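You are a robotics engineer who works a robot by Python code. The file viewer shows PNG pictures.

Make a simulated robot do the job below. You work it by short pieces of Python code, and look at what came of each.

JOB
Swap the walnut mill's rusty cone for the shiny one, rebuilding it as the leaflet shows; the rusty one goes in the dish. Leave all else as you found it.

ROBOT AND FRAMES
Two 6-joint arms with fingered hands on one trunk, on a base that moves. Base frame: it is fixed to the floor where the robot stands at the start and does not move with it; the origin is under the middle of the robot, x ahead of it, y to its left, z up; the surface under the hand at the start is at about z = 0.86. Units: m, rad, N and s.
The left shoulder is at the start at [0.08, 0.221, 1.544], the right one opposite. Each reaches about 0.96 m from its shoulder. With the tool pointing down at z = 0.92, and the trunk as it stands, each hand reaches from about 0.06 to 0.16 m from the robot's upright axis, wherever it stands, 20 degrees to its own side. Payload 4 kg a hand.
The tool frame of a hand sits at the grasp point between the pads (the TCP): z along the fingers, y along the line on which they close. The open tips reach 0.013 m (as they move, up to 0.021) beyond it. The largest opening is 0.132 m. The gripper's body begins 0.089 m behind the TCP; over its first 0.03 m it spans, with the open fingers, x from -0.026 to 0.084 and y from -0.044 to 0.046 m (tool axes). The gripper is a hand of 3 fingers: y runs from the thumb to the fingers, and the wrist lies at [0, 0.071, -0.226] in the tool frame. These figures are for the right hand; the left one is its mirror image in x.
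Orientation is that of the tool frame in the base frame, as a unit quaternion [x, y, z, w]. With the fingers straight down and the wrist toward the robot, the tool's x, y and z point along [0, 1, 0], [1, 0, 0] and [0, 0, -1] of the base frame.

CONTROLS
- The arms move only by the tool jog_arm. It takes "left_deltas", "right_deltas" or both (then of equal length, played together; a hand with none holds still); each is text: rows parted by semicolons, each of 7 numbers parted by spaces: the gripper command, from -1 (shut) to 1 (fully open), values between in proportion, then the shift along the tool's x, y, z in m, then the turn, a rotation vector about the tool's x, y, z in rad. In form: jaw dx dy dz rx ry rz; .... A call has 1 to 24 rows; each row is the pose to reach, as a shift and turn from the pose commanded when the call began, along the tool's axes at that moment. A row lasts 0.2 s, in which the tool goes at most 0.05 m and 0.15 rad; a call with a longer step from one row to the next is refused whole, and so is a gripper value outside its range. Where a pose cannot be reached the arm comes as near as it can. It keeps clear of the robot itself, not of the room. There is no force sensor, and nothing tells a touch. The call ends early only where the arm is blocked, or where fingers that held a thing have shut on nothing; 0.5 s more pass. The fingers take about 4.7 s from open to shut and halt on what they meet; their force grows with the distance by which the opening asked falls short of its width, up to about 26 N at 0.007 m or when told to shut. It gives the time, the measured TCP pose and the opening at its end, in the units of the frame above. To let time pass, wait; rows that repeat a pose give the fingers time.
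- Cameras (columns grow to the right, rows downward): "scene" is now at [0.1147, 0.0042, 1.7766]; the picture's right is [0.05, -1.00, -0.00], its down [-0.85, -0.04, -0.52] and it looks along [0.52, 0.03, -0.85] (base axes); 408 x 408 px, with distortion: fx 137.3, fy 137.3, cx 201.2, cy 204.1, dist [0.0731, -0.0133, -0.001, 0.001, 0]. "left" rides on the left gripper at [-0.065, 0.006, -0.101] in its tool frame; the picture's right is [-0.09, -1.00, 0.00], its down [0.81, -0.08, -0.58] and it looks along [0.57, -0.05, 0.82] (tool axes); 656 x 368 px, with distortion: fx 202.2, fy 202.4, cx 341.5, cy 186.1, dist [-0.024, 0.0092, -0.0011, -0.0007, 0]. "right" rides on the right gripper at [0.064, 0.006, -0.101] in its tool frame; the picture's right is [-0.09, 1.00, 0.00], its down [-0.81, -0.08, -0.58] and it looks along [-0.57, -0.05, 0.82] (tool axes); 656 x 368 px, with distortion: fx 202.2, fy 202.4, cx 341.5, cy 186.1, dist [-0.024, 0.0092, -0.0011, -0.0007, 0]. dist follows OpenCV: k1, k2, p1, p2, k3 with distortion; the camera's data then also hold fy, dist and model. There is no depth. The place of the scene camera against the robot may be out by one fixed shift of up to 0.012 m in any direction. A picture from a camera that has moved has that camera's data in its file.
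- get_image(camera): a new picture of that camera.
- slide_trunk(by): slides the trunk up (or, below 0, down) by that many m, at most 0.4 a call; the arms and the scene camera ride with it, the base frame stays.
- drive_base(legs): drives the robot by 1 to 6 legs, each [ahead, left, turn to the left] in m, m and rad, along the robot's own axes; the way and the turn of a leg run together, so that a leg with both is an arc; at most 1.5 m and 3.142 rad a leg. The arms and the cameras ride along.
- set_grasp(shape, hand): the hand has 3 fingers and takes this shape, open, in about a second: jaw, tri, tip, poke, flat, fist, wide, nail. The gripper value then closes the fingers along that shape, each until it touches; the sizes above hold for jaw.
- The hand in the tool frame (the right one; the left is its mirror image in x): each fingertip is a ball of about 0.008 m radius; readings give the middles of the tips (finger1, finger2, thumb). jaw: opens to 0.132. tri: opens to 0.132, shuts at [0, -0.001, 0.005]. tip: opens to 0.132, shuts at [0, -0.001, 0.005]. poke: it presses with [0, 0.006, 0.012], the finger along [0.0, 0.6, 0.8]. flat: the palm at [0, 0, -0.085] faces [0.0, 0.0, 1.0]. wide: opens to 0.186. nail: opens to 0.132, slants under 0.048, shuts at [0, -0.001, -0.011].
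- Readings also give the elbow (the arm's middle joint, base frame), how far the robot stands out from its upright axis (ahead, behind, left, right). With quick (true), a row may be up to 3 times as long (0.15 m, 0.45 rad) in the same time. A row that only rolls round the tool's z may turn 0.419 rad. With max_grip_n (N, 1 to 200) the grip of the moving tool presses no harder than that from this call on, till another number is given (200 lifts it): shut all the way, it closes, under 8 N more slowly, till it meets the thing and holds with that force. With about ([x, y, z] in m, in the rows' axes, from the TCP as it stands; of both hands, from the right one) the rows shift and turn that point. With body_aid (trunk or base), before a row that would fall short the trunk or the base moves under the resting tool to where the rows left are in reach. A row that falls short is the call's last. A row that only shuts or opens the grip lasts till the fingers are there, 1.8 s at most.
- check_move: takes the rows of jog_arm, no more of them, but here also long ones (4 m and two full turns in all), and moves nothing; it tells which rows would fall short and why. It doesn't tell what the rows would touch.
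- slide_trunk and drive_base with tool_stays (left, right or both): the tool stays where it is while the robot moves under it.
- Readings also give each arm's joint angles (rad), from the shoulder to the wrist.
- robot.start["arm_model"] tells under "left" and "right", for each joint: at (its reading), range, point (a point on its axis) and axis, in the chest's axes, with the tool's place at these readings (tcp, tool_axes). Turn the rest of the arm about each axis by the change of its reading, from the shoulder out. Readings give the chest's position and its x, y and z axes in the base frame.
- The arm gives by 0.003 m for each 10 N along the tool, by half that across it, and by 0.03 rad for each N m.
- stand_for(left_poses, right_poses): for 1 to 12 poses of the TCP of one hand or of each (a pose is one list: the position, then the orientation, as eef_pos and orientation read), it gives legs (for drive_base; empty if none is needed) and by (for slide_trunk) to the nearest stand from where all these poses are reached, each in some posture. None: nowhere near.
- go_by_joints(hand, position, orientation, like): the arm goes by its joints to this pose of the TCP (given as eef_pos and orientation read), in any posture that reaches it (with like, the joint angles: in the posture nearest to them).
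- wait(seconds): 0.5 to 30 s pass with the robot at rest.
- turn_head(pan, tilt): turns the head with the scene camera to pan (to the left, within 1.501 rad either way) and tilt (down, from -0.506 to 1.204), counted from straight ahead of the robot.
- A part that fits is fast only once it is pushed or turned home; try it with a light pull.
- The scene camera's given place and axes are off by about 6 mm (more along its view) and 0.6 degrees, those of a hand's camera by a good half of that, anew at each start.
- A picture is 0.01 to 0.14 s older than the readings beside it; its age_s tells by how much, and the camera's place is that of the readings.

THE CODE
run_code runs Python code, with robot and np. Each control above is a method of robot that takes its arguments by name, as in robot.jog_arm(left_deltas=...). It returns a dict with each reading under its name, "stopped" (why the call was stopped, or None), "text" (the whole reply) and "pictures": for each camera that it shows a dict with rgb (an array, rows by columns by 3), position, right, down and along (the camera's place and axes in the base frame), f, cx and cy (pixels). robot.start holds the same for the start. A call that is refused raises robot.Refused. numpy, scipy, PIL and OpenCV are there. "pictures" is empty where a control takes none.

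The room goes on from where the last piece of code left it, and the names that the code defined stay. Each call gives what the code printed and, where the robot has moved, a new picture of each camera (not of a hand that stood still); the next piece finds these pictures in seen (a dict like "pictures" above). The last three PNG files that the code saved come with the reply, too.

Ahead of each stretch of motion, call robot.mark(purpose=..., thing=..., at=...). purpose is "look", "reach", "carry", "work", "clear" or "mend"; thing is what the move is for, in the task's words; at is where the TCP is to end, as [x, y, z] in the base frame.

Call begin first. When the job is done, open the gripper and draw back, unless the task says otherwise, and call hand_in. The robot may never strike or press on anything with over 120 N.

Request:
begin()

```text
The code runs in /workdir/runs/start0.
t: 0.0
left_eef_pos: [0.7278, 0.2214, 1.0124]
left_orientation: [0.686, 0.685, 0.175, 0.174]
left_grip_width: 0.1319
left_shape: jaw
left_fingertips: [[-0.0116, 0.0732, 0.0046], [0.0125, 0.0738, 0.005], [-0.0003, -0.075, 0.0046]]
left_joint angles: [0.0, 0.639, 0.0, 0.991, 0.0, -1.826, -0.002]
left_elbow: [0.3342, 0.2199, 1.2654]
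right_eef_pos: [0.6603, -0.1779, 1.0044]
right_orientation: [0.707, 0.707, 0.0, 0.0]
right_grip_width: 0.1317
right_shape: jaw
right_fingertips: [[0.0122, 0.0733, 0.0048], [-0.0117, 0.0739, 0.0046], [-0.0003, -0.0756, 0.0043]]
right_joint angles: [-0.068, 0.935, 0.0, 0.393, 0.049, -2.023, 0.073]
right_elbow: [0.4042, -0.1992, 1.3543]
trunk travel left (down, up): [-0.796, 0.044]
robot x, y, heading: [0.0002, -0.0016, 0.005]
stands out: [0.807, 0.29, 0.293, 0.297]
chest position: [0.0059, -0.0001, 1.5435]
chest axes: [[1.0, 0.0, -0.0039], [0.0, 1.0, -0.0001], [0.0039, 0.0001, 1.0]]
head pan, tilt: [0.051, 1.018]
at 0 s; pictures: scene, right, left
```

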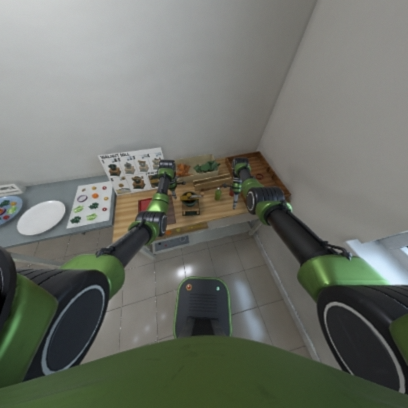

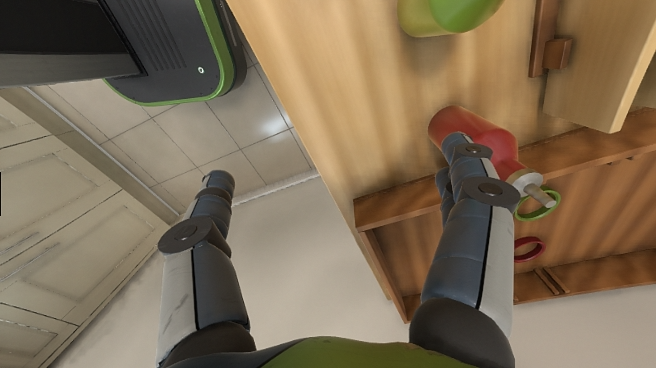

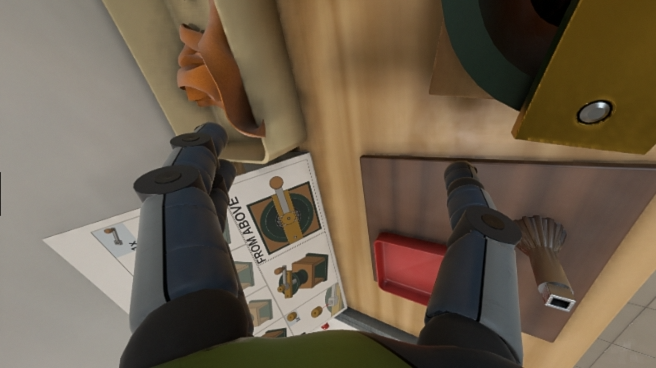

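```python
from PIL import Image
import cv2, os
print(robot.start.keys())
for k,v in robot.start['pictures'].items():
    print(k, {a:b for a,b in v.items() if a!='rgb'})
print(robot.start['arm_model'])
def up(img, box, s, name):
    x0,y0,x1,y1=box
    c=Image.fromarray(img).crop(box).resize((int((x1-x0)*s),int((y1-y0)*s)),Image.LANCZOS)
    c.save(name)
S=robot.start['pictures']
up(S['scene']['rgb'],(90,135,290,245),6,'a.png')
up(S['left']['rgb'],(0,0,656,368),2.2,'b.png')
print(os.getcwd(), os.listdir('.'))
```

```text
dict_keys(['stopped', 'text', 't', 'left_eef_pos', 'left_orientation', 'left_grip_width', 'left_shape', 'left_fingertips', 'left_joint angles', 'left_elbow', 'right_eef_pos', 'right_orientation', 'right_grip_width', 'right_shape', 'right_fingertips', 'right_joint angles', 'right_elbow', 'trunk travel left (down, up)', 'robot x, y, heading', 'stands out', 'chest position', 'chest axes', 'head pan, tilt', 'pictures', 'arm_model'])
scene {'position': array([0.1147, 0.0042, 1.7766]), 'right': array([ 5.040e-02, -9.987e-01, -1.000e-04]), 'down': array([-0.8517, -0.0429, -0.5222]), 'along': array([ 0.5215,  0.0264, -0.8528]), 'f': 137.3, 'cx': 201.2, 'cy': 204.1, 'fy': 137.3, 'dist': array([ 0.0731, -0.0133, -0.001 ,  0.001 ,  0.    ]), 'model': 'radial', 'age_s': 0.036}
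right {'position': array([ 0.6642, -0.1121,  1.105 ]), 'right': array([ 0.9956, -0.0941, -0.0028]), 'down': array([-0.0752, -0.8131,  0.5773]), 'along': array([-0.0566, -0.5745, -0.8166]), 'f': 202.2, 'cx': 341.5, 'cy': 186.1, 'fy': 202.4, 'dist': array([-0.024 ,  0.0092, -0.0011, -0.0007,  0.    ]), 'model': 'radial', 'age_s': 0.046}
left {'position': array([0.6847, 0.157 , 1.1044]), 'right': array([-0.8752, -0.0912, -0.4751]), 'down': array([-0.3395,  0.8155,  0.4689]), 'along': array([ 0.3447,  0.5716, -0.7446]), 'f': 202.2, 'cx': 341.5, 'cy': 186.1, 'fy': 202.4, 'dist': array([-0.024 ,  0.0092, -0.0011, -0.0007,  0.    ]), 'model': 'radial', 'age_s': 0.037}
{'left': {'at': [-0.00017, 0.63862, 0.0, 0.99152, -0.00035, -1.82561, -0.00122], 'range': [[-1.8675, 1.8675], [-1.15192, 2.16421], [0.0, 0.0], [0.03491, 2.56563], [-2.86234, 2.86234], [-2.00713, 2.00713], [-3.00197, 3.00197]], 'point': [[0.0736, 0.2206, 0.1041], [0.074, 0.2206, 0.0005], [0.1414, 0.2206, -0.0896], [0.3291, 0.2206, -0.277], [0.4407, 0.2206, -0.308], [0.6728, 0.2206, -0.2933], [0.6595, 0.2206, -0.362]], 'axis': [[-0.0039, -0.0001, 1.0], [-0.0001, -1.0, -0.0001], [0.0, 0.0, 0.0], [-0.0001, -1.0, -0.0001], [-0.998, 0.0001, -0.0633], [-0.0001, -1.0, -0.0005], [0.1903, -0.0006, 0.9817]], 'slides': [False, False, False, False, False, False, False], 'tcp': [0.7205, 0.2206, -0.5248], 'tool_axes': [[0.0013, 1.0, 0.0003], [0.8744, -0.0013, 0.4852], [0.4852, -0.0003, -0.8744]]}, 'right': {'at': [-0.06824, 0.93532, 0.0, 0.39252, 0.04852, -2.02214, 0.07365], 'range': [[-1.8675, 1.8675], [-1.15192, 2.16421], [0.0, 0.0], [0.03491, 2.56563], [-2.86234, 2.86234], [-2.00713, 2.00713], [-3.00197, 3.00197]], 'point': [[0.0736, -0.221, 0.104], [0.074, -0.221, 0.0004], [0.1646, -0.2148, -0.066], [0.3983, -0.1989, -0.1904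], [0.4954, -0.1922, -0.2532], [0.7208, -0.1768, -0.3083], [0.6762, -0.1768, -0.3622]], 'axis': [[0.0039, 0.0001, -1.0], [0.0682, -0.9977, 0.0001], [0.0, 0.0, 0.0], [0.0682, -0.9977, 0.0001], [0.9693, 0.0662, -0.2368], [0.0567, -0.9973, -0.0471], [-0.6381, 0.0001, -0.7699]], 'slides': [False, False, False, False, False, False, False], 'tcp': [0.6515, -0.1768, -0.5343], 'tool_axes': [[0.0, 1.0, 0.0001], [1.0, 0.0, 0.006], [0.006, 0.0001, -1.0]]}}
/workdir/runs/start0 ['now.json', '.link', '.new', 'a.png', '.mark', '.shown', 'printed.txt', 'pics', 'b.png']
at 0 s; pictures: a.png, b.png
```

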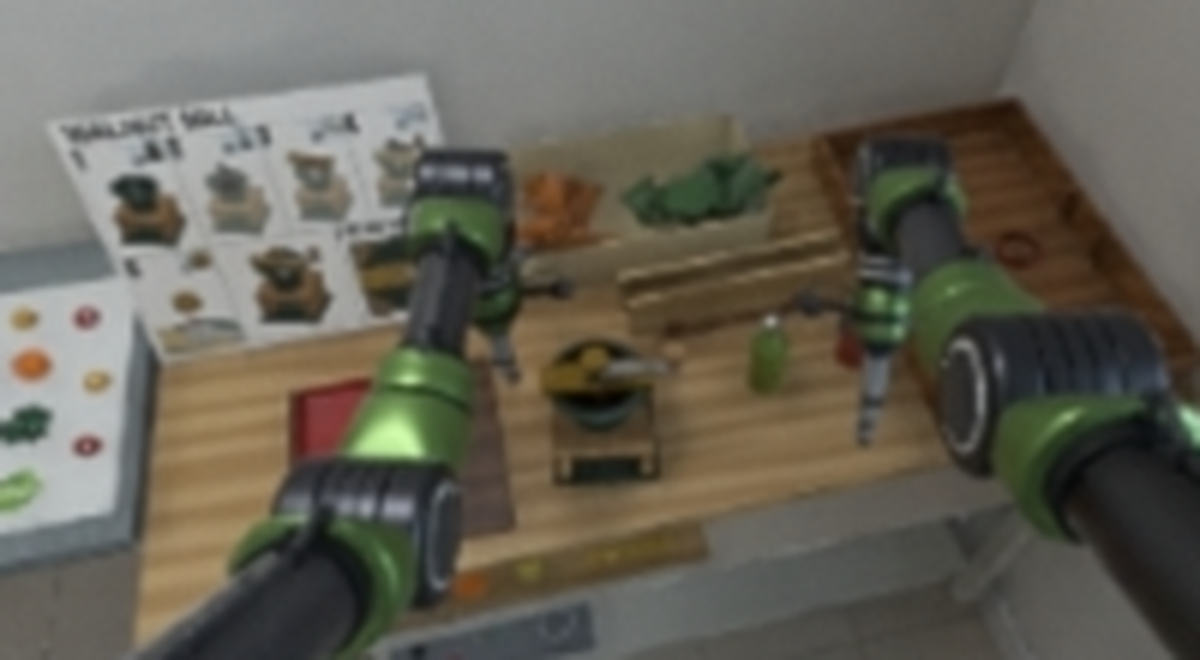

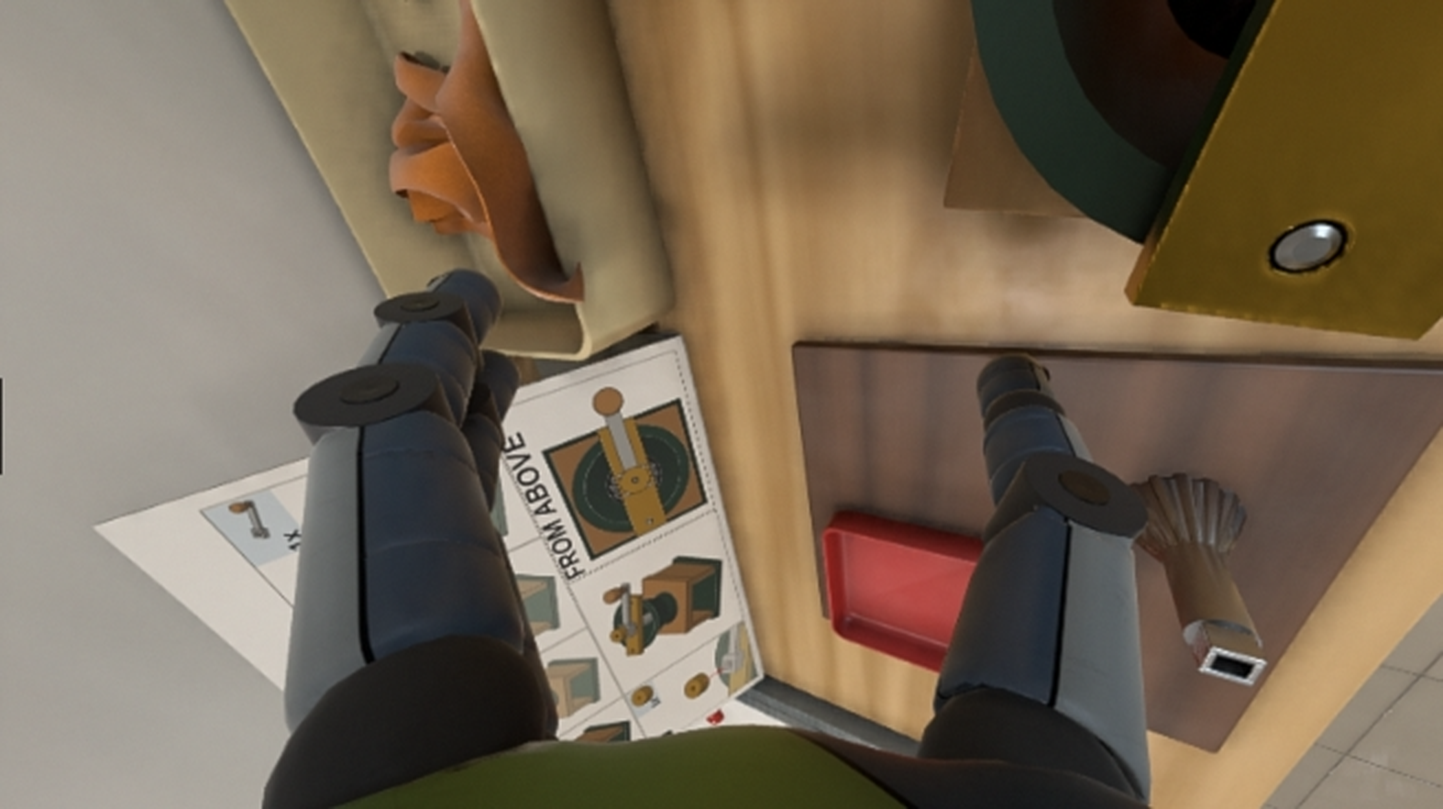

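```python
from scipy.spatial.transform import Rotation as Rot
np.set_printoptions(precision=4, suppress=True, linewidth=160)
def K(c): return np.array([[c['f'],0,c['cx']],[0,c.get('fy',c['f']),c['cy']],[0,0,1.]])
def Rc(c): 
    M=np.stack([c['right'],c['down'],c['along']],1); u,s,vt=np.linalg.svd(M); return u@vt
def ray(c,u,v):
    p=cv2.undistortPointsIter(np.array([[[u,v]]],float),K(c),np.array(c['dist'],float),None,None,(3,100,1e-10))[0,0]
    d=Rc(c)@np.array([p[0],p[1],1.]); return np.array(c['position']),d/np.linalg.norm(d)
def onz(c,u,v,z):
    o,d=ray(c,u,v); return o+d*(z-o[2])/d[2]
def proj(c,P):
    P=np.atleast_2d(np.array(P,float)); q=(P-c['position'])@Rc(c)
    uv,_=cv2.projectPoints(q,np.zeros(3),np.zeros(3),K(c),np.array(c['dist'],float)); return uv[:,0]
def tri(obs):
    A=np.zeros((3,3));b=np.zeros(3);rs=[]
    for c,u,v in obs:
        o,d=ray(c,u,v);M=np.eye(3)-np.outer(d,d);A+=M;b+=M@o;rs.append((o,M))
    P=np.linalg.solve(A,b); return P,[round(float(np.linalg.norm(M@(P-o))),4) for o,M in rs]
def crop(c,box,s,name,grid=None,gam=1.0,pts=None):
    from PIL import ImageDraw
    img=c['rgb'] if isinstance(c,dict) else c
    if gam!=1: img=(255*(img/255.)**gam).astype(np.uint8)
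    x0,y0,x1,y1=box
    im=Image.fromarray(img).crop(box).resize((int((x1-x0)*s),int((y1-y0)*s)),Image.BICUBIC)
    d=ImageDraw.Draw(im)
    if grid:
        for x in range((x0//grid+1)*grid,x1,grid):
            X=(x+.5-x0)*s; d.line([(X,0),(X,10)],fill=(0,255,255)); d.text((X+2,10),str(x),fill=(0,255,255))
            for y in range((y0//grid+1)*grid,y1,grid):
                Y=(y+.5-y0)*s; d.ellipse([X-1,Y-1,X+1,Y+1],fill=(0,255,255))
        for y in range((y0//grid+1)*grid,y1,grid):
            Y=(y+.5-y0)*s; d.line([(0,Y),(10,Y)],fill=(0,255,255)); d.text((12,Y-5),str(y),fill=(0,255,255))
    if pts is not None:
        for u,v in pts:
            X=(u+.5-x0)*s;Y=(v+.5-y0)*s; d.ellipse([X-2,Y-2,X+2,Y+2],fill=(255,0,255))
    im.save(name)
def avg(cam,n=6):
    ps=[robot.get_image(camera=cam)['pictures'][cam] for i in range(n)]
    c=dict(ps[-1]); c['rgb']=np.mean([p['rgb'].astype(float) for p in ps],0).round().astype(np.uint8); 
    c['sd']=float(np.std([p['rgb'].astype(float) for p in ps],0).mean())
    return c
sc0=avg('scene',8); print(sc0['sd'])
crop(sc0,(160,170,230,225),16,'a.png',grid=10)
crop(sc0,(92,140,180,200),14,'b.png')
sc=S['scene']
for n,(u,v,z) in dict(millFL=(182.5,215.5,.86),millFR=(200,214.5,.86),nut=(189,194.5,1.02),leafBL=(117,195,.86),bottle=(218,199,.86),tableFront=(190,223,.86),matFR=(175.5,223,.86),matBL=(138,200,.86)).items(): print(n,onz(sc,u,v,z))
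L=S['left']
for n,(u,v,z) in dict(matBR=(361,157,.865),matFL=(553,341,.865),leafBR=(310,153,.86),leafBL=(347,308,.86),cone=(541,236,.865),dish1=(380,235,.88),dish2=(378,288,.88)).items(): print(n,onz(L,u,v,z))
```

```text
0.6907646128043184
millFL [0.5689 0.1665 0.86  ]
millFR [0.5837 0.037  0.86  ]
nut [0.6491 0.1136 1.02  ]
leafBL [0.7259 0.7067 0.86  ]
bottle [ 0.7297 -0.0992  0.86  ]
tableFront [0.5116 0.1052 0.86  ]
matFR [0.5065 0.2093 0.86  ]
matBL [0.6877 0.531  0.86  ]
matBR [0.7709 0.2813 0.865 ]
matFL [0.454  0.4576 0.865 ]
leafBR [0.8602 0.305  0.86  ]
leafBL [0.7436 0.7077 0.86  ]
cone [0.5502 0.3057 0.865 ]
dish1 [0.7143 0.3908 0.88  ]
dish2 [0.6896 0.5236 0.88  ]
at 0 s; pictures: a.png, b.png
```

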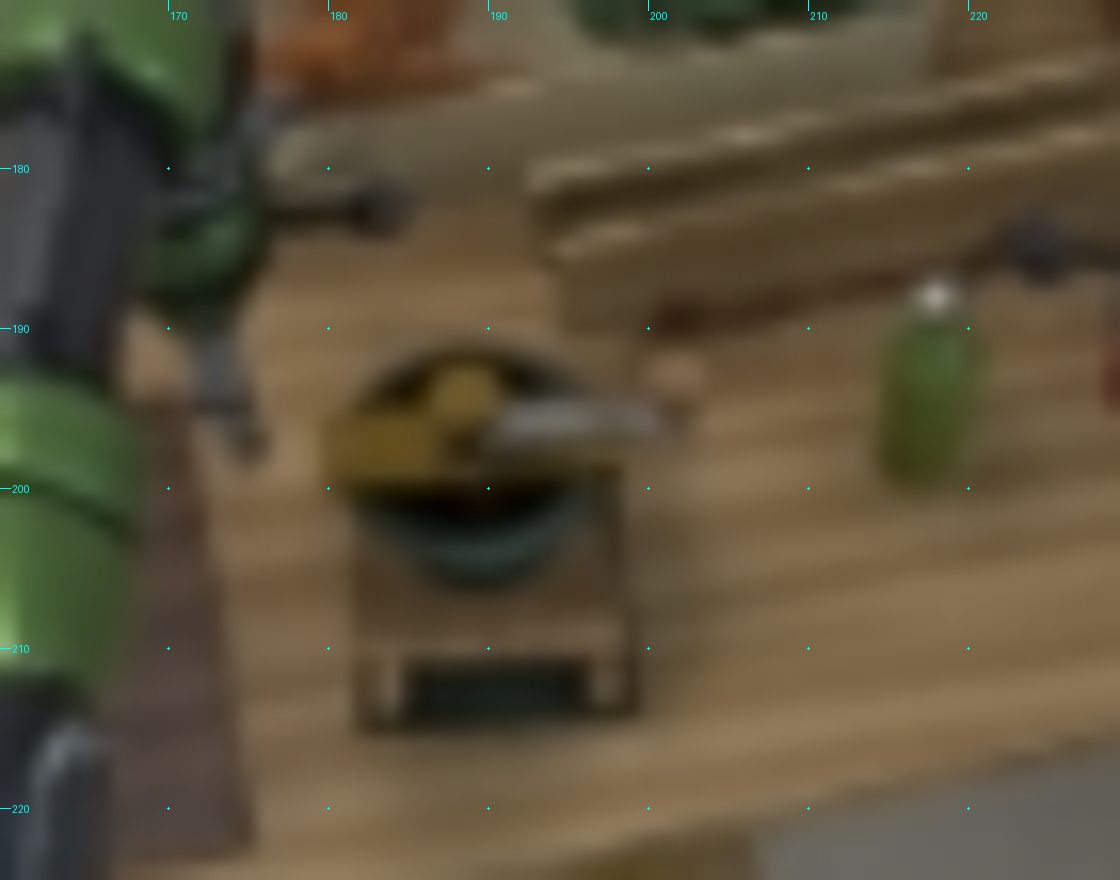

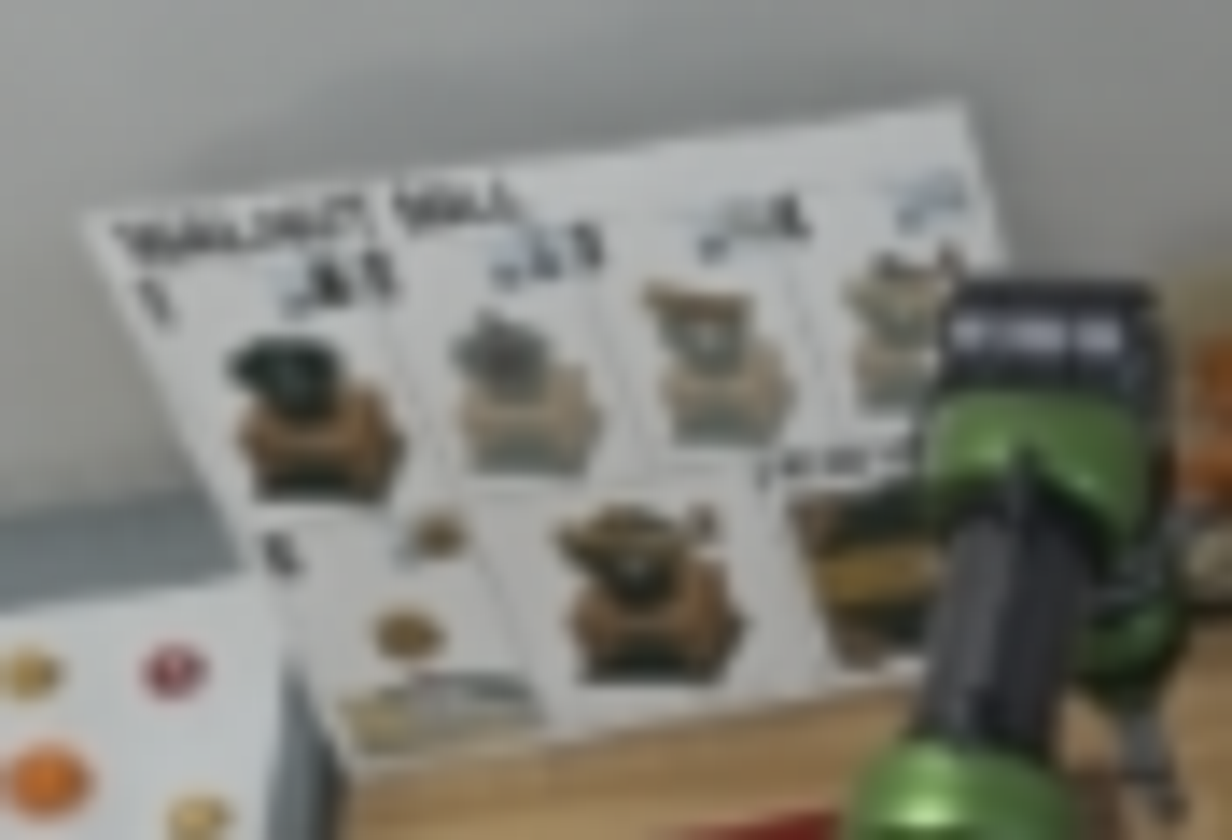

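```python
from scipy.optimize import least_squares
AM=robot.start['arm_model']
state=dict(robot.start)
def upd(r):
    for k,v in r.items():
        if k not in('pictures',): state[k]=v
    return r
def fk(h,q,chest=None):
    m=AM[h]; p=np.array(m['tcp']); R=np.array(m['tool_axes']).T
    pts=[np.array(x) for x in m['point']]
    for i in range(6,-1,-1):
        a=np.array(m['axis'][i])
        if not a.any(): continue
        Q=Rot.from_rotvec(a/np.linalg.norm(a)*(q[i]-m['at'][i])).as_matrix(); o=np.array(m['point'][i])
        p=o+Q@(p-o); R=Q@R
        for j in range(i+1,7): pts[j]=o+Q@(pts[j]-o)
    cp,C=chest if chest else (np.array(state['chest position']),np.array(state['chest axes']).T)
    return cp+C@p,C@R,[cp+C@x for x in pts]
idx=[0,1,3,4,5,6]
def ik(h,p,R,q0=None,chest=None):
    m=AM[h]; rg=np.array(m['range'])[idx]
    q0=np.array(state[h+'_joint angles'] if q0 is None else q0,float)
    def f(x):
        q=np.zeros(7);q[idx]=x;P,Q,_=fk(h,q,chest)
        return np.r_[(P-p),0.3*Rot.from_matrix(Q@R.T).as_rotvec()]
    s=least_squares(f,np.clip(q0[idx],rg[:,0]+1e-4,rg[:,1]-1e-4),bounds=(rg[:,0],rg[:,1]),max_nfev=60)
    q=np.zeros(7);q[idx]=s.x
    return q,np.linalg.norm(s.fun)
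R0=np.array([[0,1,0],[1,0,0],[0,0,-1.]])
def Rdown(yaw=0,pitch=0,roll=0):
    # yaw about world z (deg), pitch: fingers lean toward +tool y, roll: fingers lean toward +tool x
    return Rot.from_euler('z',yaw,degrees=True).as_matrix()@R0@Rot.from_euler('x',-pitch,degrees=True).as_matrix()@Rot.from_euler('y',roll,degrees=True).as_matrix()
print(fk('left',state['left_joint angles'])[:2], Rdown(0,29))
print('leaf TR',tri([(sc,160.3,146.7),(L,42,238)]))
print('leaf BL',tri([(sc,116.8,195.3),(L,347,308)]))
print('pin', onz(L,594,111,1.0),onz(L,594,111,1.02))
print('bridge corner',tri([(sc,179.7,195.7),(L,517,137)]),tri([(sc,180,200),(L,645,153)]))
for h in('left','right'):
  for P in([.64,.11,1.03],[.64,.11,1.13]):
    print(h,P)
    for yaw in range(-135,136,30):
        q,e=ik(h,np.array(P),Rdown(yaw)); print('  ',yaw,q.round(2),round(e,4))
```

```text
(array([0.7243, 0.2204, 1.0159]), array([[ 0.0019,  0.8765,  0.4813],
       [ 1.    , -0.0015, -0.0011],
       [-0.0003,  0.4813, -0.8765]])) [[ 0.      0.8746  0.4848]
 [ 1.      0.      0.    ]
 [ 0.      0.4848 -0.8746]]
leaf TR (array([0.998 , 0.3468, 1.1205]), [0.0043, 0.0043])
leaf BL (array([0.7397, 0.7217, 0.8481]), [0.0077, 0.0077])
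pin [0.6409 0.1673 1.    ] [0.6493 0.1653 1.02  ]
bridge corner (array([0.6548, 0.1817, 0.9929]), [0.0007, 0.0007]) (array([0.6188, 0.1763, 0.9942]), [0.0022, 0.0022])
left [0.64, 0.11, 1.03]
   -135 [-0.3   0.44  0.    1.35 -0.61 -1.44 -2.08] 0.0
   -105 [-0.32  0.54  0.    1.18 -0.71 -1.72 -1.62] 0.0
   -75 [-0.3   0.67  0.    0.97 -0.63 -1.97 -1.16] 0.0
   -45 [-0.26  0.92  0.    0.46 -0.37 -2.01 -0.58] 0.018
   -15 [-0.2   1.03  0.    0.26 -0.04 -2.01 -0.06] 0.014
   15 [-0.15  0.97  0.    0.37  0.28 -2.01  0.44] 0.0171
   45 [-0.1   0.71  0.    0.89  0.58 -2.01  1.03] 0.0037
   75 [-0.07  0.58  0.    1.12  0.7  -1.79  1.51] 0.0
   105 [-0.08  0.46  0.    1.31  0.65 -1.51  1.96] 0.0
   135 [-0.12  0.38  0.    1.44  0.43 -1.26  2.46] 0.0
left [0.64, 0.11, 1.13]
   -135 [-0.3   0.5   0.    1.55 -0.61 -1.66 -2.23] 0.0
   -105 [-0.32  0.59  0.    1.38 -0.75 -1.92 -1.8 ] 0.0
   -75 [-0.28  0.75  0.    1.02 -0.69 -2.01 -1.31] 0.0502
   -45 [-0.26  1.26  0.    0.03 -0.36 -2.   -0.56] 0.0471
   -15 [-0.2   1.25  0.    0.03 -0.04 -2.01 -0.07] 0.0463
   15 [-0.15  1.26  0.    0.03  0.28 -2.01  0.44] 0.0447
   45 [-0.11  1.04  0.    0.48  0.59 -2.01  1.04] 0.0605
   75 [-0.07  0.62  0.    1.34  0.76 -1.99  1.69] 0.0
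   105 [-0.08  0.52  0.    1.51  0.66 -1.72  2.12] 0.0
   135 [-0.12  0.45  0.    1.63  0.41 -1.5   2.57] 0.0
right [0.64, 0.11, 1.03]
   -135 [-0.5   0.58  0.    1.11  0.21 -1.02  2.81] 0.0
   -105 [-0.45  0.65  0.    0.99  0.55 -1.2   2.2 ] 0.0
   -75 [-0.43  0.8   0.    0.72  0.69 -1.43  1.67] 0.0
   -45 [-0.43  1.06  0.    0.21  0.65 -1.55  1.11] 0.0079
   -15 [-0.46  1.08  0.    0.21  0.45 -1.76  0.7 ] 0.0298
   15 [-0.51  1.09  0.    0.21  0.17 -1.89  0.25] 0.0422
   45 [-0.56  1.09  0.    0.21 -0.15 -1.89 -0.23] 0.0424
   75 [-0.6   1.08  0.    0.21 -0.44 -1.77 -0.68] 0.0305
   105 [-0.63  1.06  0.    0.21 -0.64 -1.56 -1.09] 0.0088
   135 [-0.64  0.81  0.    0.71 -0.7  -1.44 -1.65] 0.0
right [0.64, 0.11, 1.13]
   -135 [-0.5   0.63  0.    1.33  0.19 -1.28  2.87] 0.0
   -105 [-0.45  0.69  0.    1.22  0.51 -1.43  2.34] 0.0
   -75 [-0.43  0.8   0.    1.02  0.69 -1.66  1.86] 0.0
   -45 [-0.43  0.95  0.    0.72  0.68 -1.88  1.36] 0.0
   -15 [-0.46  1.21  0.    0.21  0.47 -1.93  0.78] 0.0044
   15 [-0.51  1.26  0.    0.11  0.17 -2.01  0.27] 0.0182
   45 [-0.56  1.26  0.    0.1  -0.16 -2.01 -0.25] 0.0185
   75 [-0.6   1.21  0.    0.21 -0.46 -1.94 -0.76] 0.0051
   105 [-0.64  0.96  0.    0.71 -0.68 -1.88 -1.34] 0.0
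   135 [-0.64  0.8   0.    1.01 -0.69 -1.67 -1.84] 0.0
at 0 s; pictures: none, as the robot has not moved
```

```python
from scipy.spatial.transform import Slerp
from scipy.interpolate import PchipInterpolator
def meas(h): return np.array(state[h+'_eef_pos'],float),Rot.from_quat(state[h+'_orientation']).as_matrix()
cmd={h:meas(h) for h in('left','right')}
jaw={'left':1.0,'right':1.0}
def g_of(w): return float(np.clip(2*w/0.132-1,-1,1))
def plan(h,wps,v=0.035,w=0.12,ease=True,nmin=1):
    # wps: list of (p,R); smooth path through them
    P=[cmd[h][0]]+[np.array(p,float) for p,R in wps]; Rs=[cmd[h][1]]
    for p,R in wps: Rs.append(Rs[-1] if R is None else R)
    T=[0]
    for i in range(1,len(P)):
        T.append(T[-1]+max(np.linalg.norm(P[i]-P[i-1])/v,Rot.from_matrix(Rs[i]@Rs[i-1].T).magnitude()/w,1e-3))
    f=PchipInterpolator(T,np.array(P)); sl=Slerp(T,Rot.from_matrix(np.array(Rs)))
    n=max(nmin,int(np.ceil(T[-1]-1e-6))+(1 if ease and T[-1]>2 else 0))
    while True:
        wt=np.ones(n)
        if ease and n>2: wt[0]=wt[-1]=.5
        ts=np.minimum(np.cumsum(wt)/wt.sum()*T[-1],T[-1])
        out=[(f(t),sl(t).as_matrix()) for t in ts]
        pp=np.array([P[0]]+[o[0] for o in out])
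        if np.linalg.norm(np.diff(pp,axis=0),axis=1).max()<0.048: return out
        n+=1
def rows(h,poses,gs):
    p0,R0_=cmd[h]; out=[]
    for (p,R),g in zip(poses,gs):
        d=R0_.T@(p-p0); r=Rot.from_matrix(R0_.T@R).as_rotvec()
        out.append(' '.join('%.5f'%x for x in [g,*d,*r]))
    return '; '.join(out)
def simchk(h,poses):
    q=state[h+'_joint angles']; Q=[];E=[]
    for p,R in poses:
        q,e=ik(h,p,R,q); Q.append(q);E.append(e)
    Q=np.array(Q); print('n',len(poses),'maxerr %.4f'%max(E),'qmin',Q.min(0).round(2),'qmax',Q.max(0).round(2)); return max(E)<1e-3
def show(h):
    p,R=meas(h); print(h,'t',state['t'],'pos',p,'err mm',((p-cmd[h][0])*1000).round(1),'rot err',Rot.from_matrix(R@cmd[h][1].T).as_rotvec().round(4),'w',state[h+'_grip_width'],'stopped',state['stopped'])
def play(h,poses,g=None,**kw):
    gs=[jaw[h] if g is None else g]*len(poses) if not isinstance(g,(list,np.ndarray)) else list(g)
    for i in range(0,len(poses),24):
        r=upd(robot.jog_arm(**{h+'_deltas':rows(h,poses[i:i+24],gs[i:i+24])},**kw))
        cmd[h]=poses[i:i+24][-1]; jaw[h]=gs[i:i+24][-1]
        if r['stopped']:
            print('STOPPED',r['text']); show(h); cmd[h]=meas(h); return r
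    show(h); return r
def move(h,wps,g=None,v=0.035,w=0.12,nmin=1,**kw):
    poses=plan(h,wps,v,w,nmin=nmin)
    if not simchk(h,poses): raise RuntimeError('unreachable')
    return play(h,poses,g,**kw)
tgt=[0.73,0.49,1.115]
poses=plan('left',[([0.725,0.30,1.07],Rot.from_rotvec(cmd['left'][1][:,2]*0.45).as_matrix()@cmd['left'][1]),(tgt,Rdown(-74,0,33))])
ok=simchk('left',poses)
print(robot.check_move(left_deltas=rows('left',poses,[1]*len(poses)))['text'])
print(Rdown(-74,0,33))
if ok:
    robot.mark(purpose='look',thing='leaflet',at=tgt)
    r=play('left',poses); print(r['text'])
    Lf=avg('left',4); crop(Lf['rgb'][::-1,::-1].copy(),(110,90,520,368),4,'a.png')
```

```text
n 13 maxerr 0.0000 qmin [ 0.01  0.58  0.    0.98 -0.71 -1.9  -1.38] qmax [ 0.3   0.65  0.    1.27 -0.04 -1.33 -0.06]
every row is in reach
left fingertips at the last pose, as now bent (base frame): [[0.742, 0.416, 1.106], [0.762, 0.422, 1.119], [0.71, 0.562, 1.113]]
[[ 0.8062  0.2756  0.5235]
 [ 0.2312 -0.9613  0.1501]
 [ 0.5446  0.     -0.8387]]
left t 3.9 pos [0.7294 0.4894 1.1142] err mm [-0.6 -0.6 -0.8] rot err [-0.0027 -0.004   0.0002] w 0.1319 stopped None
t: 3.9
left_eef_pos: [0.7294, 0.4894, 1.1142]
left_orientation: [0.949, 0.134, 0.283, -0.038]
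left_grip_width: 0.1319
left_shape: jaw
left_fingertips: [[-0.0116, 0.0732, 0.0046], [0.0125, 0.0738, 0.005], [-0.0003, -0.075, 0.0046]]
left_joint angles: [0.297, 0.562, 0.0, 1.297, -0.709, -1.337, -1.388]
left_elbow: [0.3031, 0.2851, 1.2475]
right_eef_pos: [0.6581, -0.1763, 1.0036]
right_orientation: [0.707, 0.707, -0.001, -0.001]
right_grip_width: 0.1317
right_shape: jaw
right_fingertips: [[0.0122, 0.0733, 0.0048], [-0.0117, 0.0739, 0.0046], [-0.0003, -0.0756, 0.0043]]
right_joint angles: [-0.068, 0.941, 0.0, 0.382, 0.049, -2.018, 0.073]
right_elbow: [0.4035, -0.2005, 1.3546]
left joints allow a turn about the tool's z of: [1.222, -4.712]
trunk travel left (down, up): [-0.796, 0.044]
robot x, y, heading: [0.0002, -0.0016, 0.005]
stands out: [0.787, 0.29, 0.577, 0.296]
chest position: [0.0059, 0.0001, 1.5432]
chest axes: [[1.0, 0.0, -0.0037], [0.0, 1.0, -0.0006], [0.0037, 0.0006, 1.0]]
head pan, tilt: [0.051, 1.018]
at 4 s; pictures: scene, left, a.png
```

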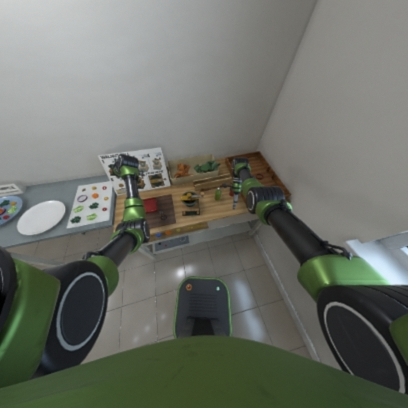

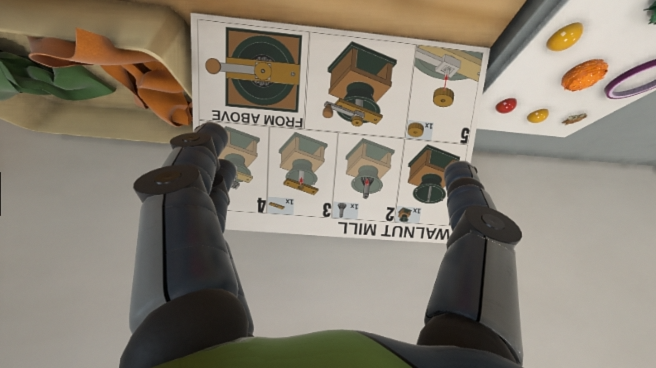

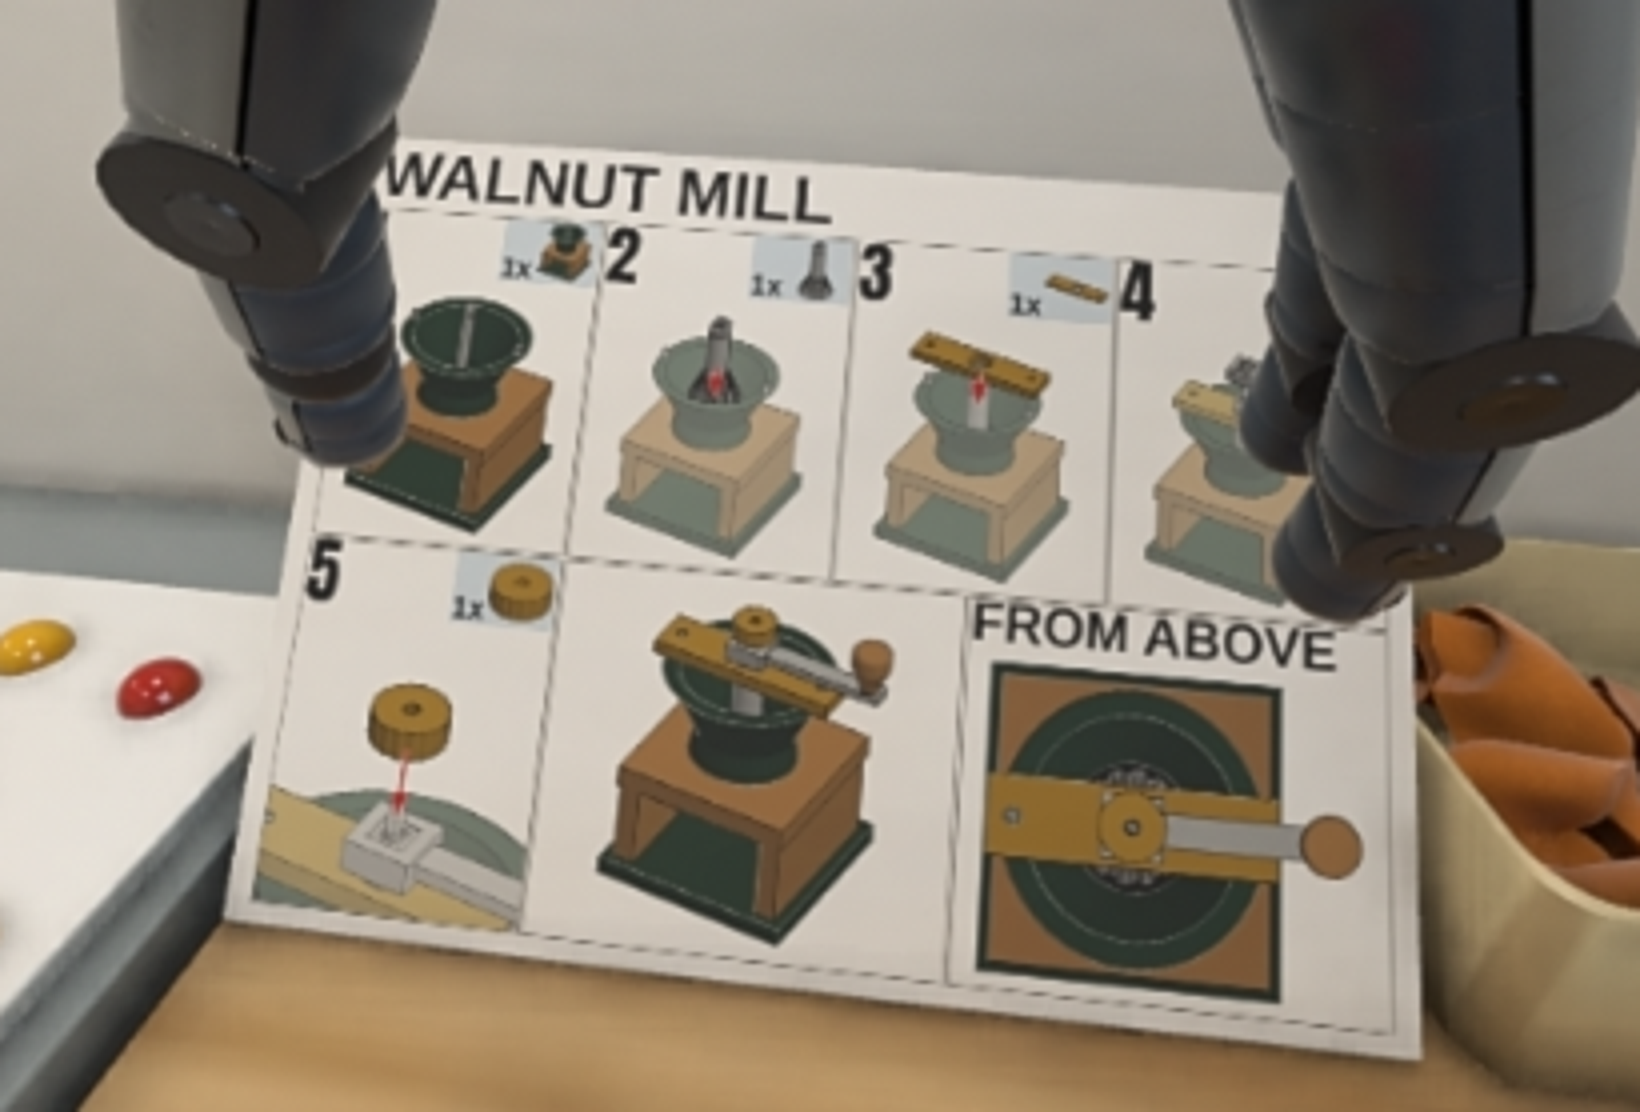

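```python
Lf=avg('left',10); im=Lf['rgb'][::-1,::-1].copy()
crop(im,(160,220,350,335),8,'a.png')
crop(im,(190,140,440,245),6.5,'b.png')
sc1=avg('scene',8); crop(sc1,(130,180,215,232),16,'c.png',grid=10)
```

```text
at 4 s; pictures: a.png, b.png, c.png
```

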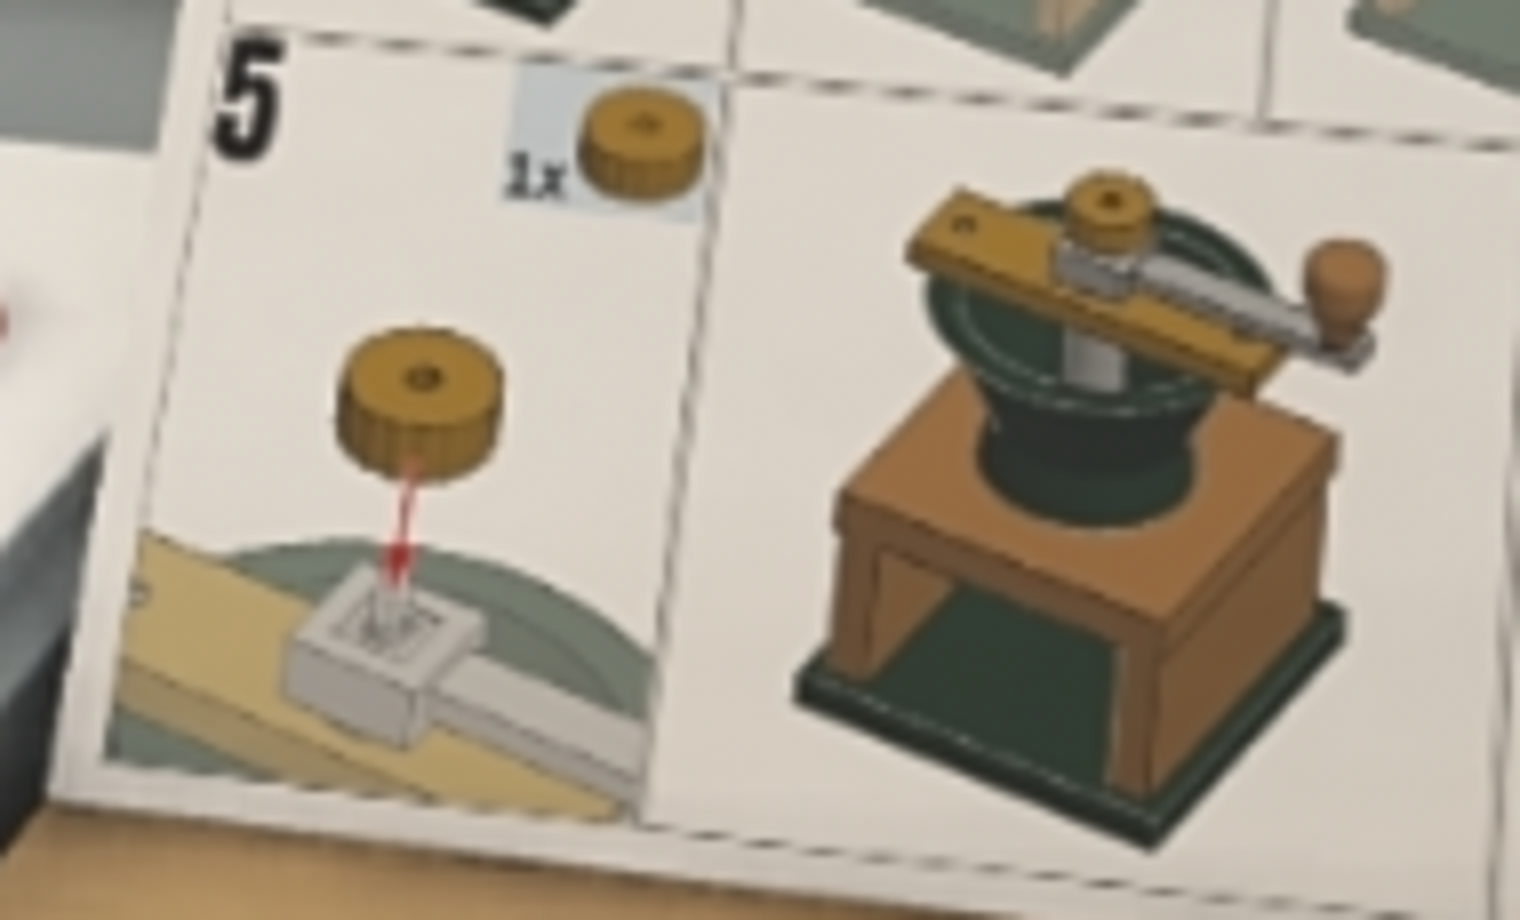

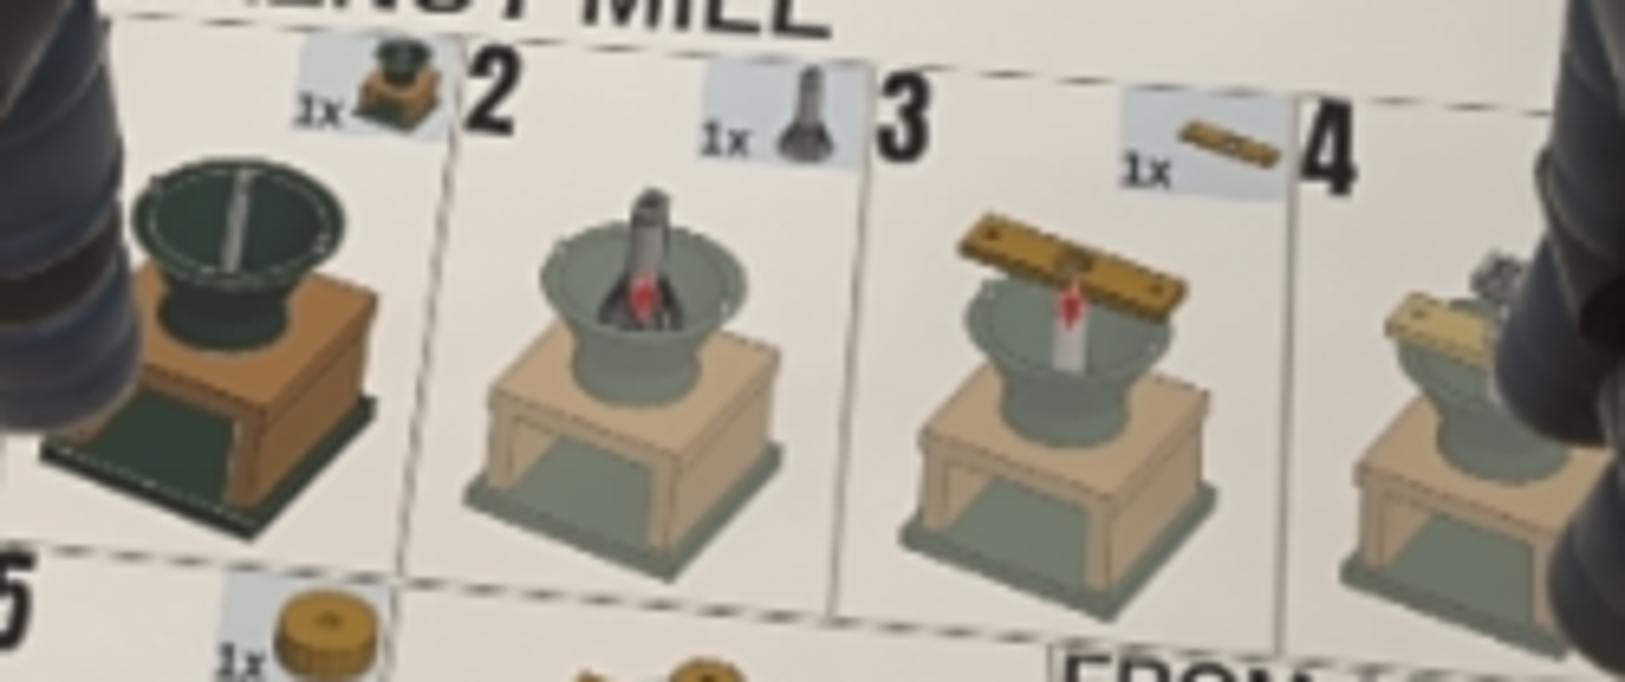

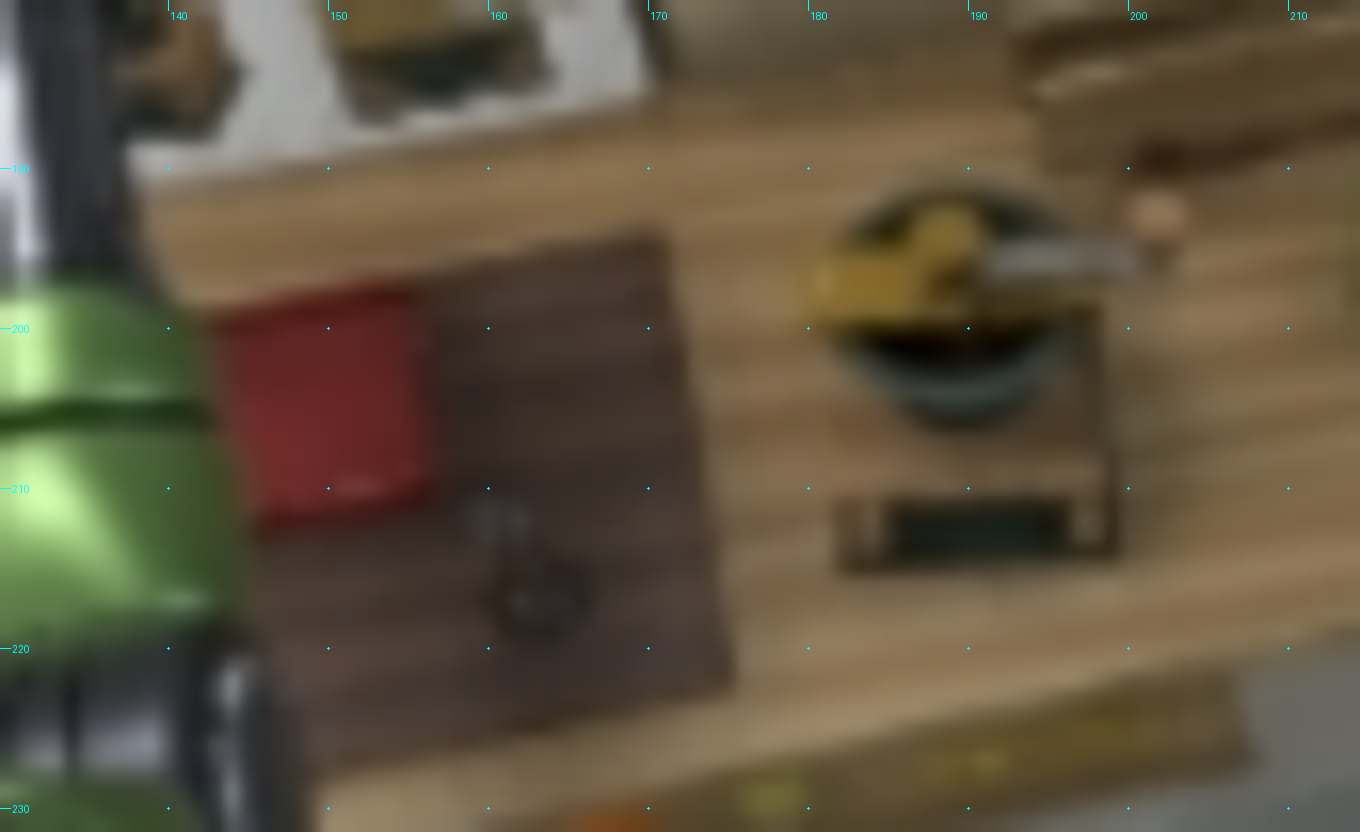

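```python
for P in([.64,.11,1.0],[.64,.11,1.15],[.55,.31,.94],[.65,.43,.95],[.68,.29,.875]):
    for yaw in (-171.5,-160,-150,-130,-90):
        q,e=ik('left',np.array(P),Rdown(yaw)); print(P,yaw,q.round(2),round(e,4))
def campose(h,p,R):
    c=dict(S[h]); p0=np.array(robot.start[h+'_eef_pos']);Q=Rot.from_quat(robot.start[h+'_orientation']).as_matrix()
    c['position']=np.array(p)+R@Q.T@(S[h]['position']-p0)
    for k in('right','down','along'): c[k]=R@Q.T@S[h][k]
    return c
tgt=[0.625,0.35,1.085];R=Rdown(-140,0,5)
print(proj(campose('left',tgt,R),[[.55,.31,.865],[.55,.31,.95],[.64,.115,1.02],[.65,.43,.87]]))
```

```text
[0.64, 0.11, 1.0] -171.5 [-0.24  0.34  0.    1.41 -0.28 -1.1  -2.71] 0.0
[0.64, 0.11, 1.0] -160 [-0.27  0.36  0.    1.38 -0.41 -1.17 -2.48] 0.0
[0.64, 0.11, 1.0] -150 [-0.28  0.38  0.    1.34 -0.51 -1.25 -2.29] 0.0
[0.64, 0.11, 1.0] -130 [-0.31  0.45  0.    1.25 -0.65 -1.42 -1.95] 0.0
[0.64, 0.11, 1.0] -90 [-0.31  0.61  0.    0.98 -0.68 -1.78 -1.34] 0.0
[0.64, 0.11, 1.15] -171.5 [-0.24  0.45  0.    1.69 -0.25 -1.49 -2.82] 0.0
[0.64, 0.11, 1.15] -160 [-0.27  0.47  0.    1.67 -0.38 -1.54 -2.63] 0.0
[0.64, 0.11, 1.15] -150 [-0.28  0.48  0.    1.64 -0.48 -1.59 -2.48] 0.0
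[0.64, 0.11, 1.15] -130 [-0.31  0.54  0.    1.55 -0.65 -1.74 -2.19] 0.0
[0.64, 0.11, 1.15] -90 [-0.31  0.66  0.    1.29 -0.77 -2.01 -1.61] 0.0237
[0.55, 0.31, 0.94] -171.5 [ 0.12  0.06  0.    1.59 -0.13 -0.95 -3.  ] 0.0332
[0.55, 0.31, 0.94] -160 [ 0.16  0.07  0.    1.59 -0.15 -0.98 -2.91] 0.0
[0.55, 0.31, 0.94] -150 [ 0.13  0.08  0.    1.58 -0.29 -1.02 -2.68] 0.0
[0.55, 0.31, 0.94] -130 [ 0.08  0.12  0.    1.53 -0.52 -1.17 -2.27] 0.0
[0.55, 0.31, 0.94] -90 [ 0.04  0.24  0.    1.37 -0.7  -1.58 -1.63] 0.0
[0.65, 0.43, 0.95] -171.5 [ 0.26  0.45  0.    1.06 -0.18 -0.8  -3.  ] 0.0744
[0.65, 0.43, 0.95] -160 [ 0.31  0.45  0.    1.09 -0.12 -0.84 -3.  ] 0.0243
[0.65, 0.43, 0.95] -150 [ 0.33  0.45  0.    1.1  -0.16 -0.86 -2.89] 0.0
[0.65, 0.43, 0.95] -130 [ 0.29  0.48  0.    1.05 -0.45 -0.97 -2.41] 0.0
[0.65, 0.43, 0.95] -90 [ 0.24  0.64  0.    0.78 -0.71 -1.3  -1.66] 0.0
[0.68, 0.29, 0.875] -171.5 [ 0.1   0.52  0.    0.76 -0.11 -0.58 -3.  ] 0.0088
[0.68, 0.29, 0.875] -160 [ 0.08  0.52  0.    0.75 -0.3  -0.61 -2.69] 0.0
[0.68, 0.29, 0.875] -150 [ 0.06  0.54  0.    0.72 -0.48 -0.67 -2.39] 0.0
[0.68, 0.29, 0.875] -130 [ 0.03  0.63  0.    0.56 -0.71 -0.82 -1.9 ] 0.0
[0.68, 0.29, 0.875] -90 [ 0.    0.83  0.    0.21 -0.78 -1.14 -1.19] 0.0208
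[[282.9505  63.6953]
 [264.0425  78.0977]
 [231.2017 247.6825]
 [400.0602  52.8506]]
at 4 s; pictures: none, as the robot has not moved
```

```python
tgt=[0.625,0.33,1.085];R=Rdown(-152,0,0)
print(proj(campose('left',tgt,R),[[.55,.31,.865],[.55,.31,.95],[.64,.115,1.02],[.65,.43,.87]]))
robot.mark(purpose='reach',thing='cap nut of the walnut mill',at=[0.645,0.115,1.03])
r=move('left',[(tgt,R)])
A1=avg('left',6); crop(A1,(0,0,656,368),2.4,'a.png',grid=50,gam=.8)
```

```text
[[289.6181  79.6113]
 [273.0507  90.658 ]
 [266.0115 265.8052]
 [400.4959  40.796 ]]
n 14 maxerr 0.0000 qmin [ 0.16  0.34  0.    1.29 -0.7  -1.33 -2.83] qmax [ 0.29  0.56  0.    1.66 -0.22 -1.25 -1.44]
left t 7.3 pos [0.6239 0.3285 1.0878] err mm [-1.1 -1.5  2.8] rot err [-0.      0.     -0.0029] w 0.1319 stopped None
at 7 s; pictures: scene, left, a.png
```

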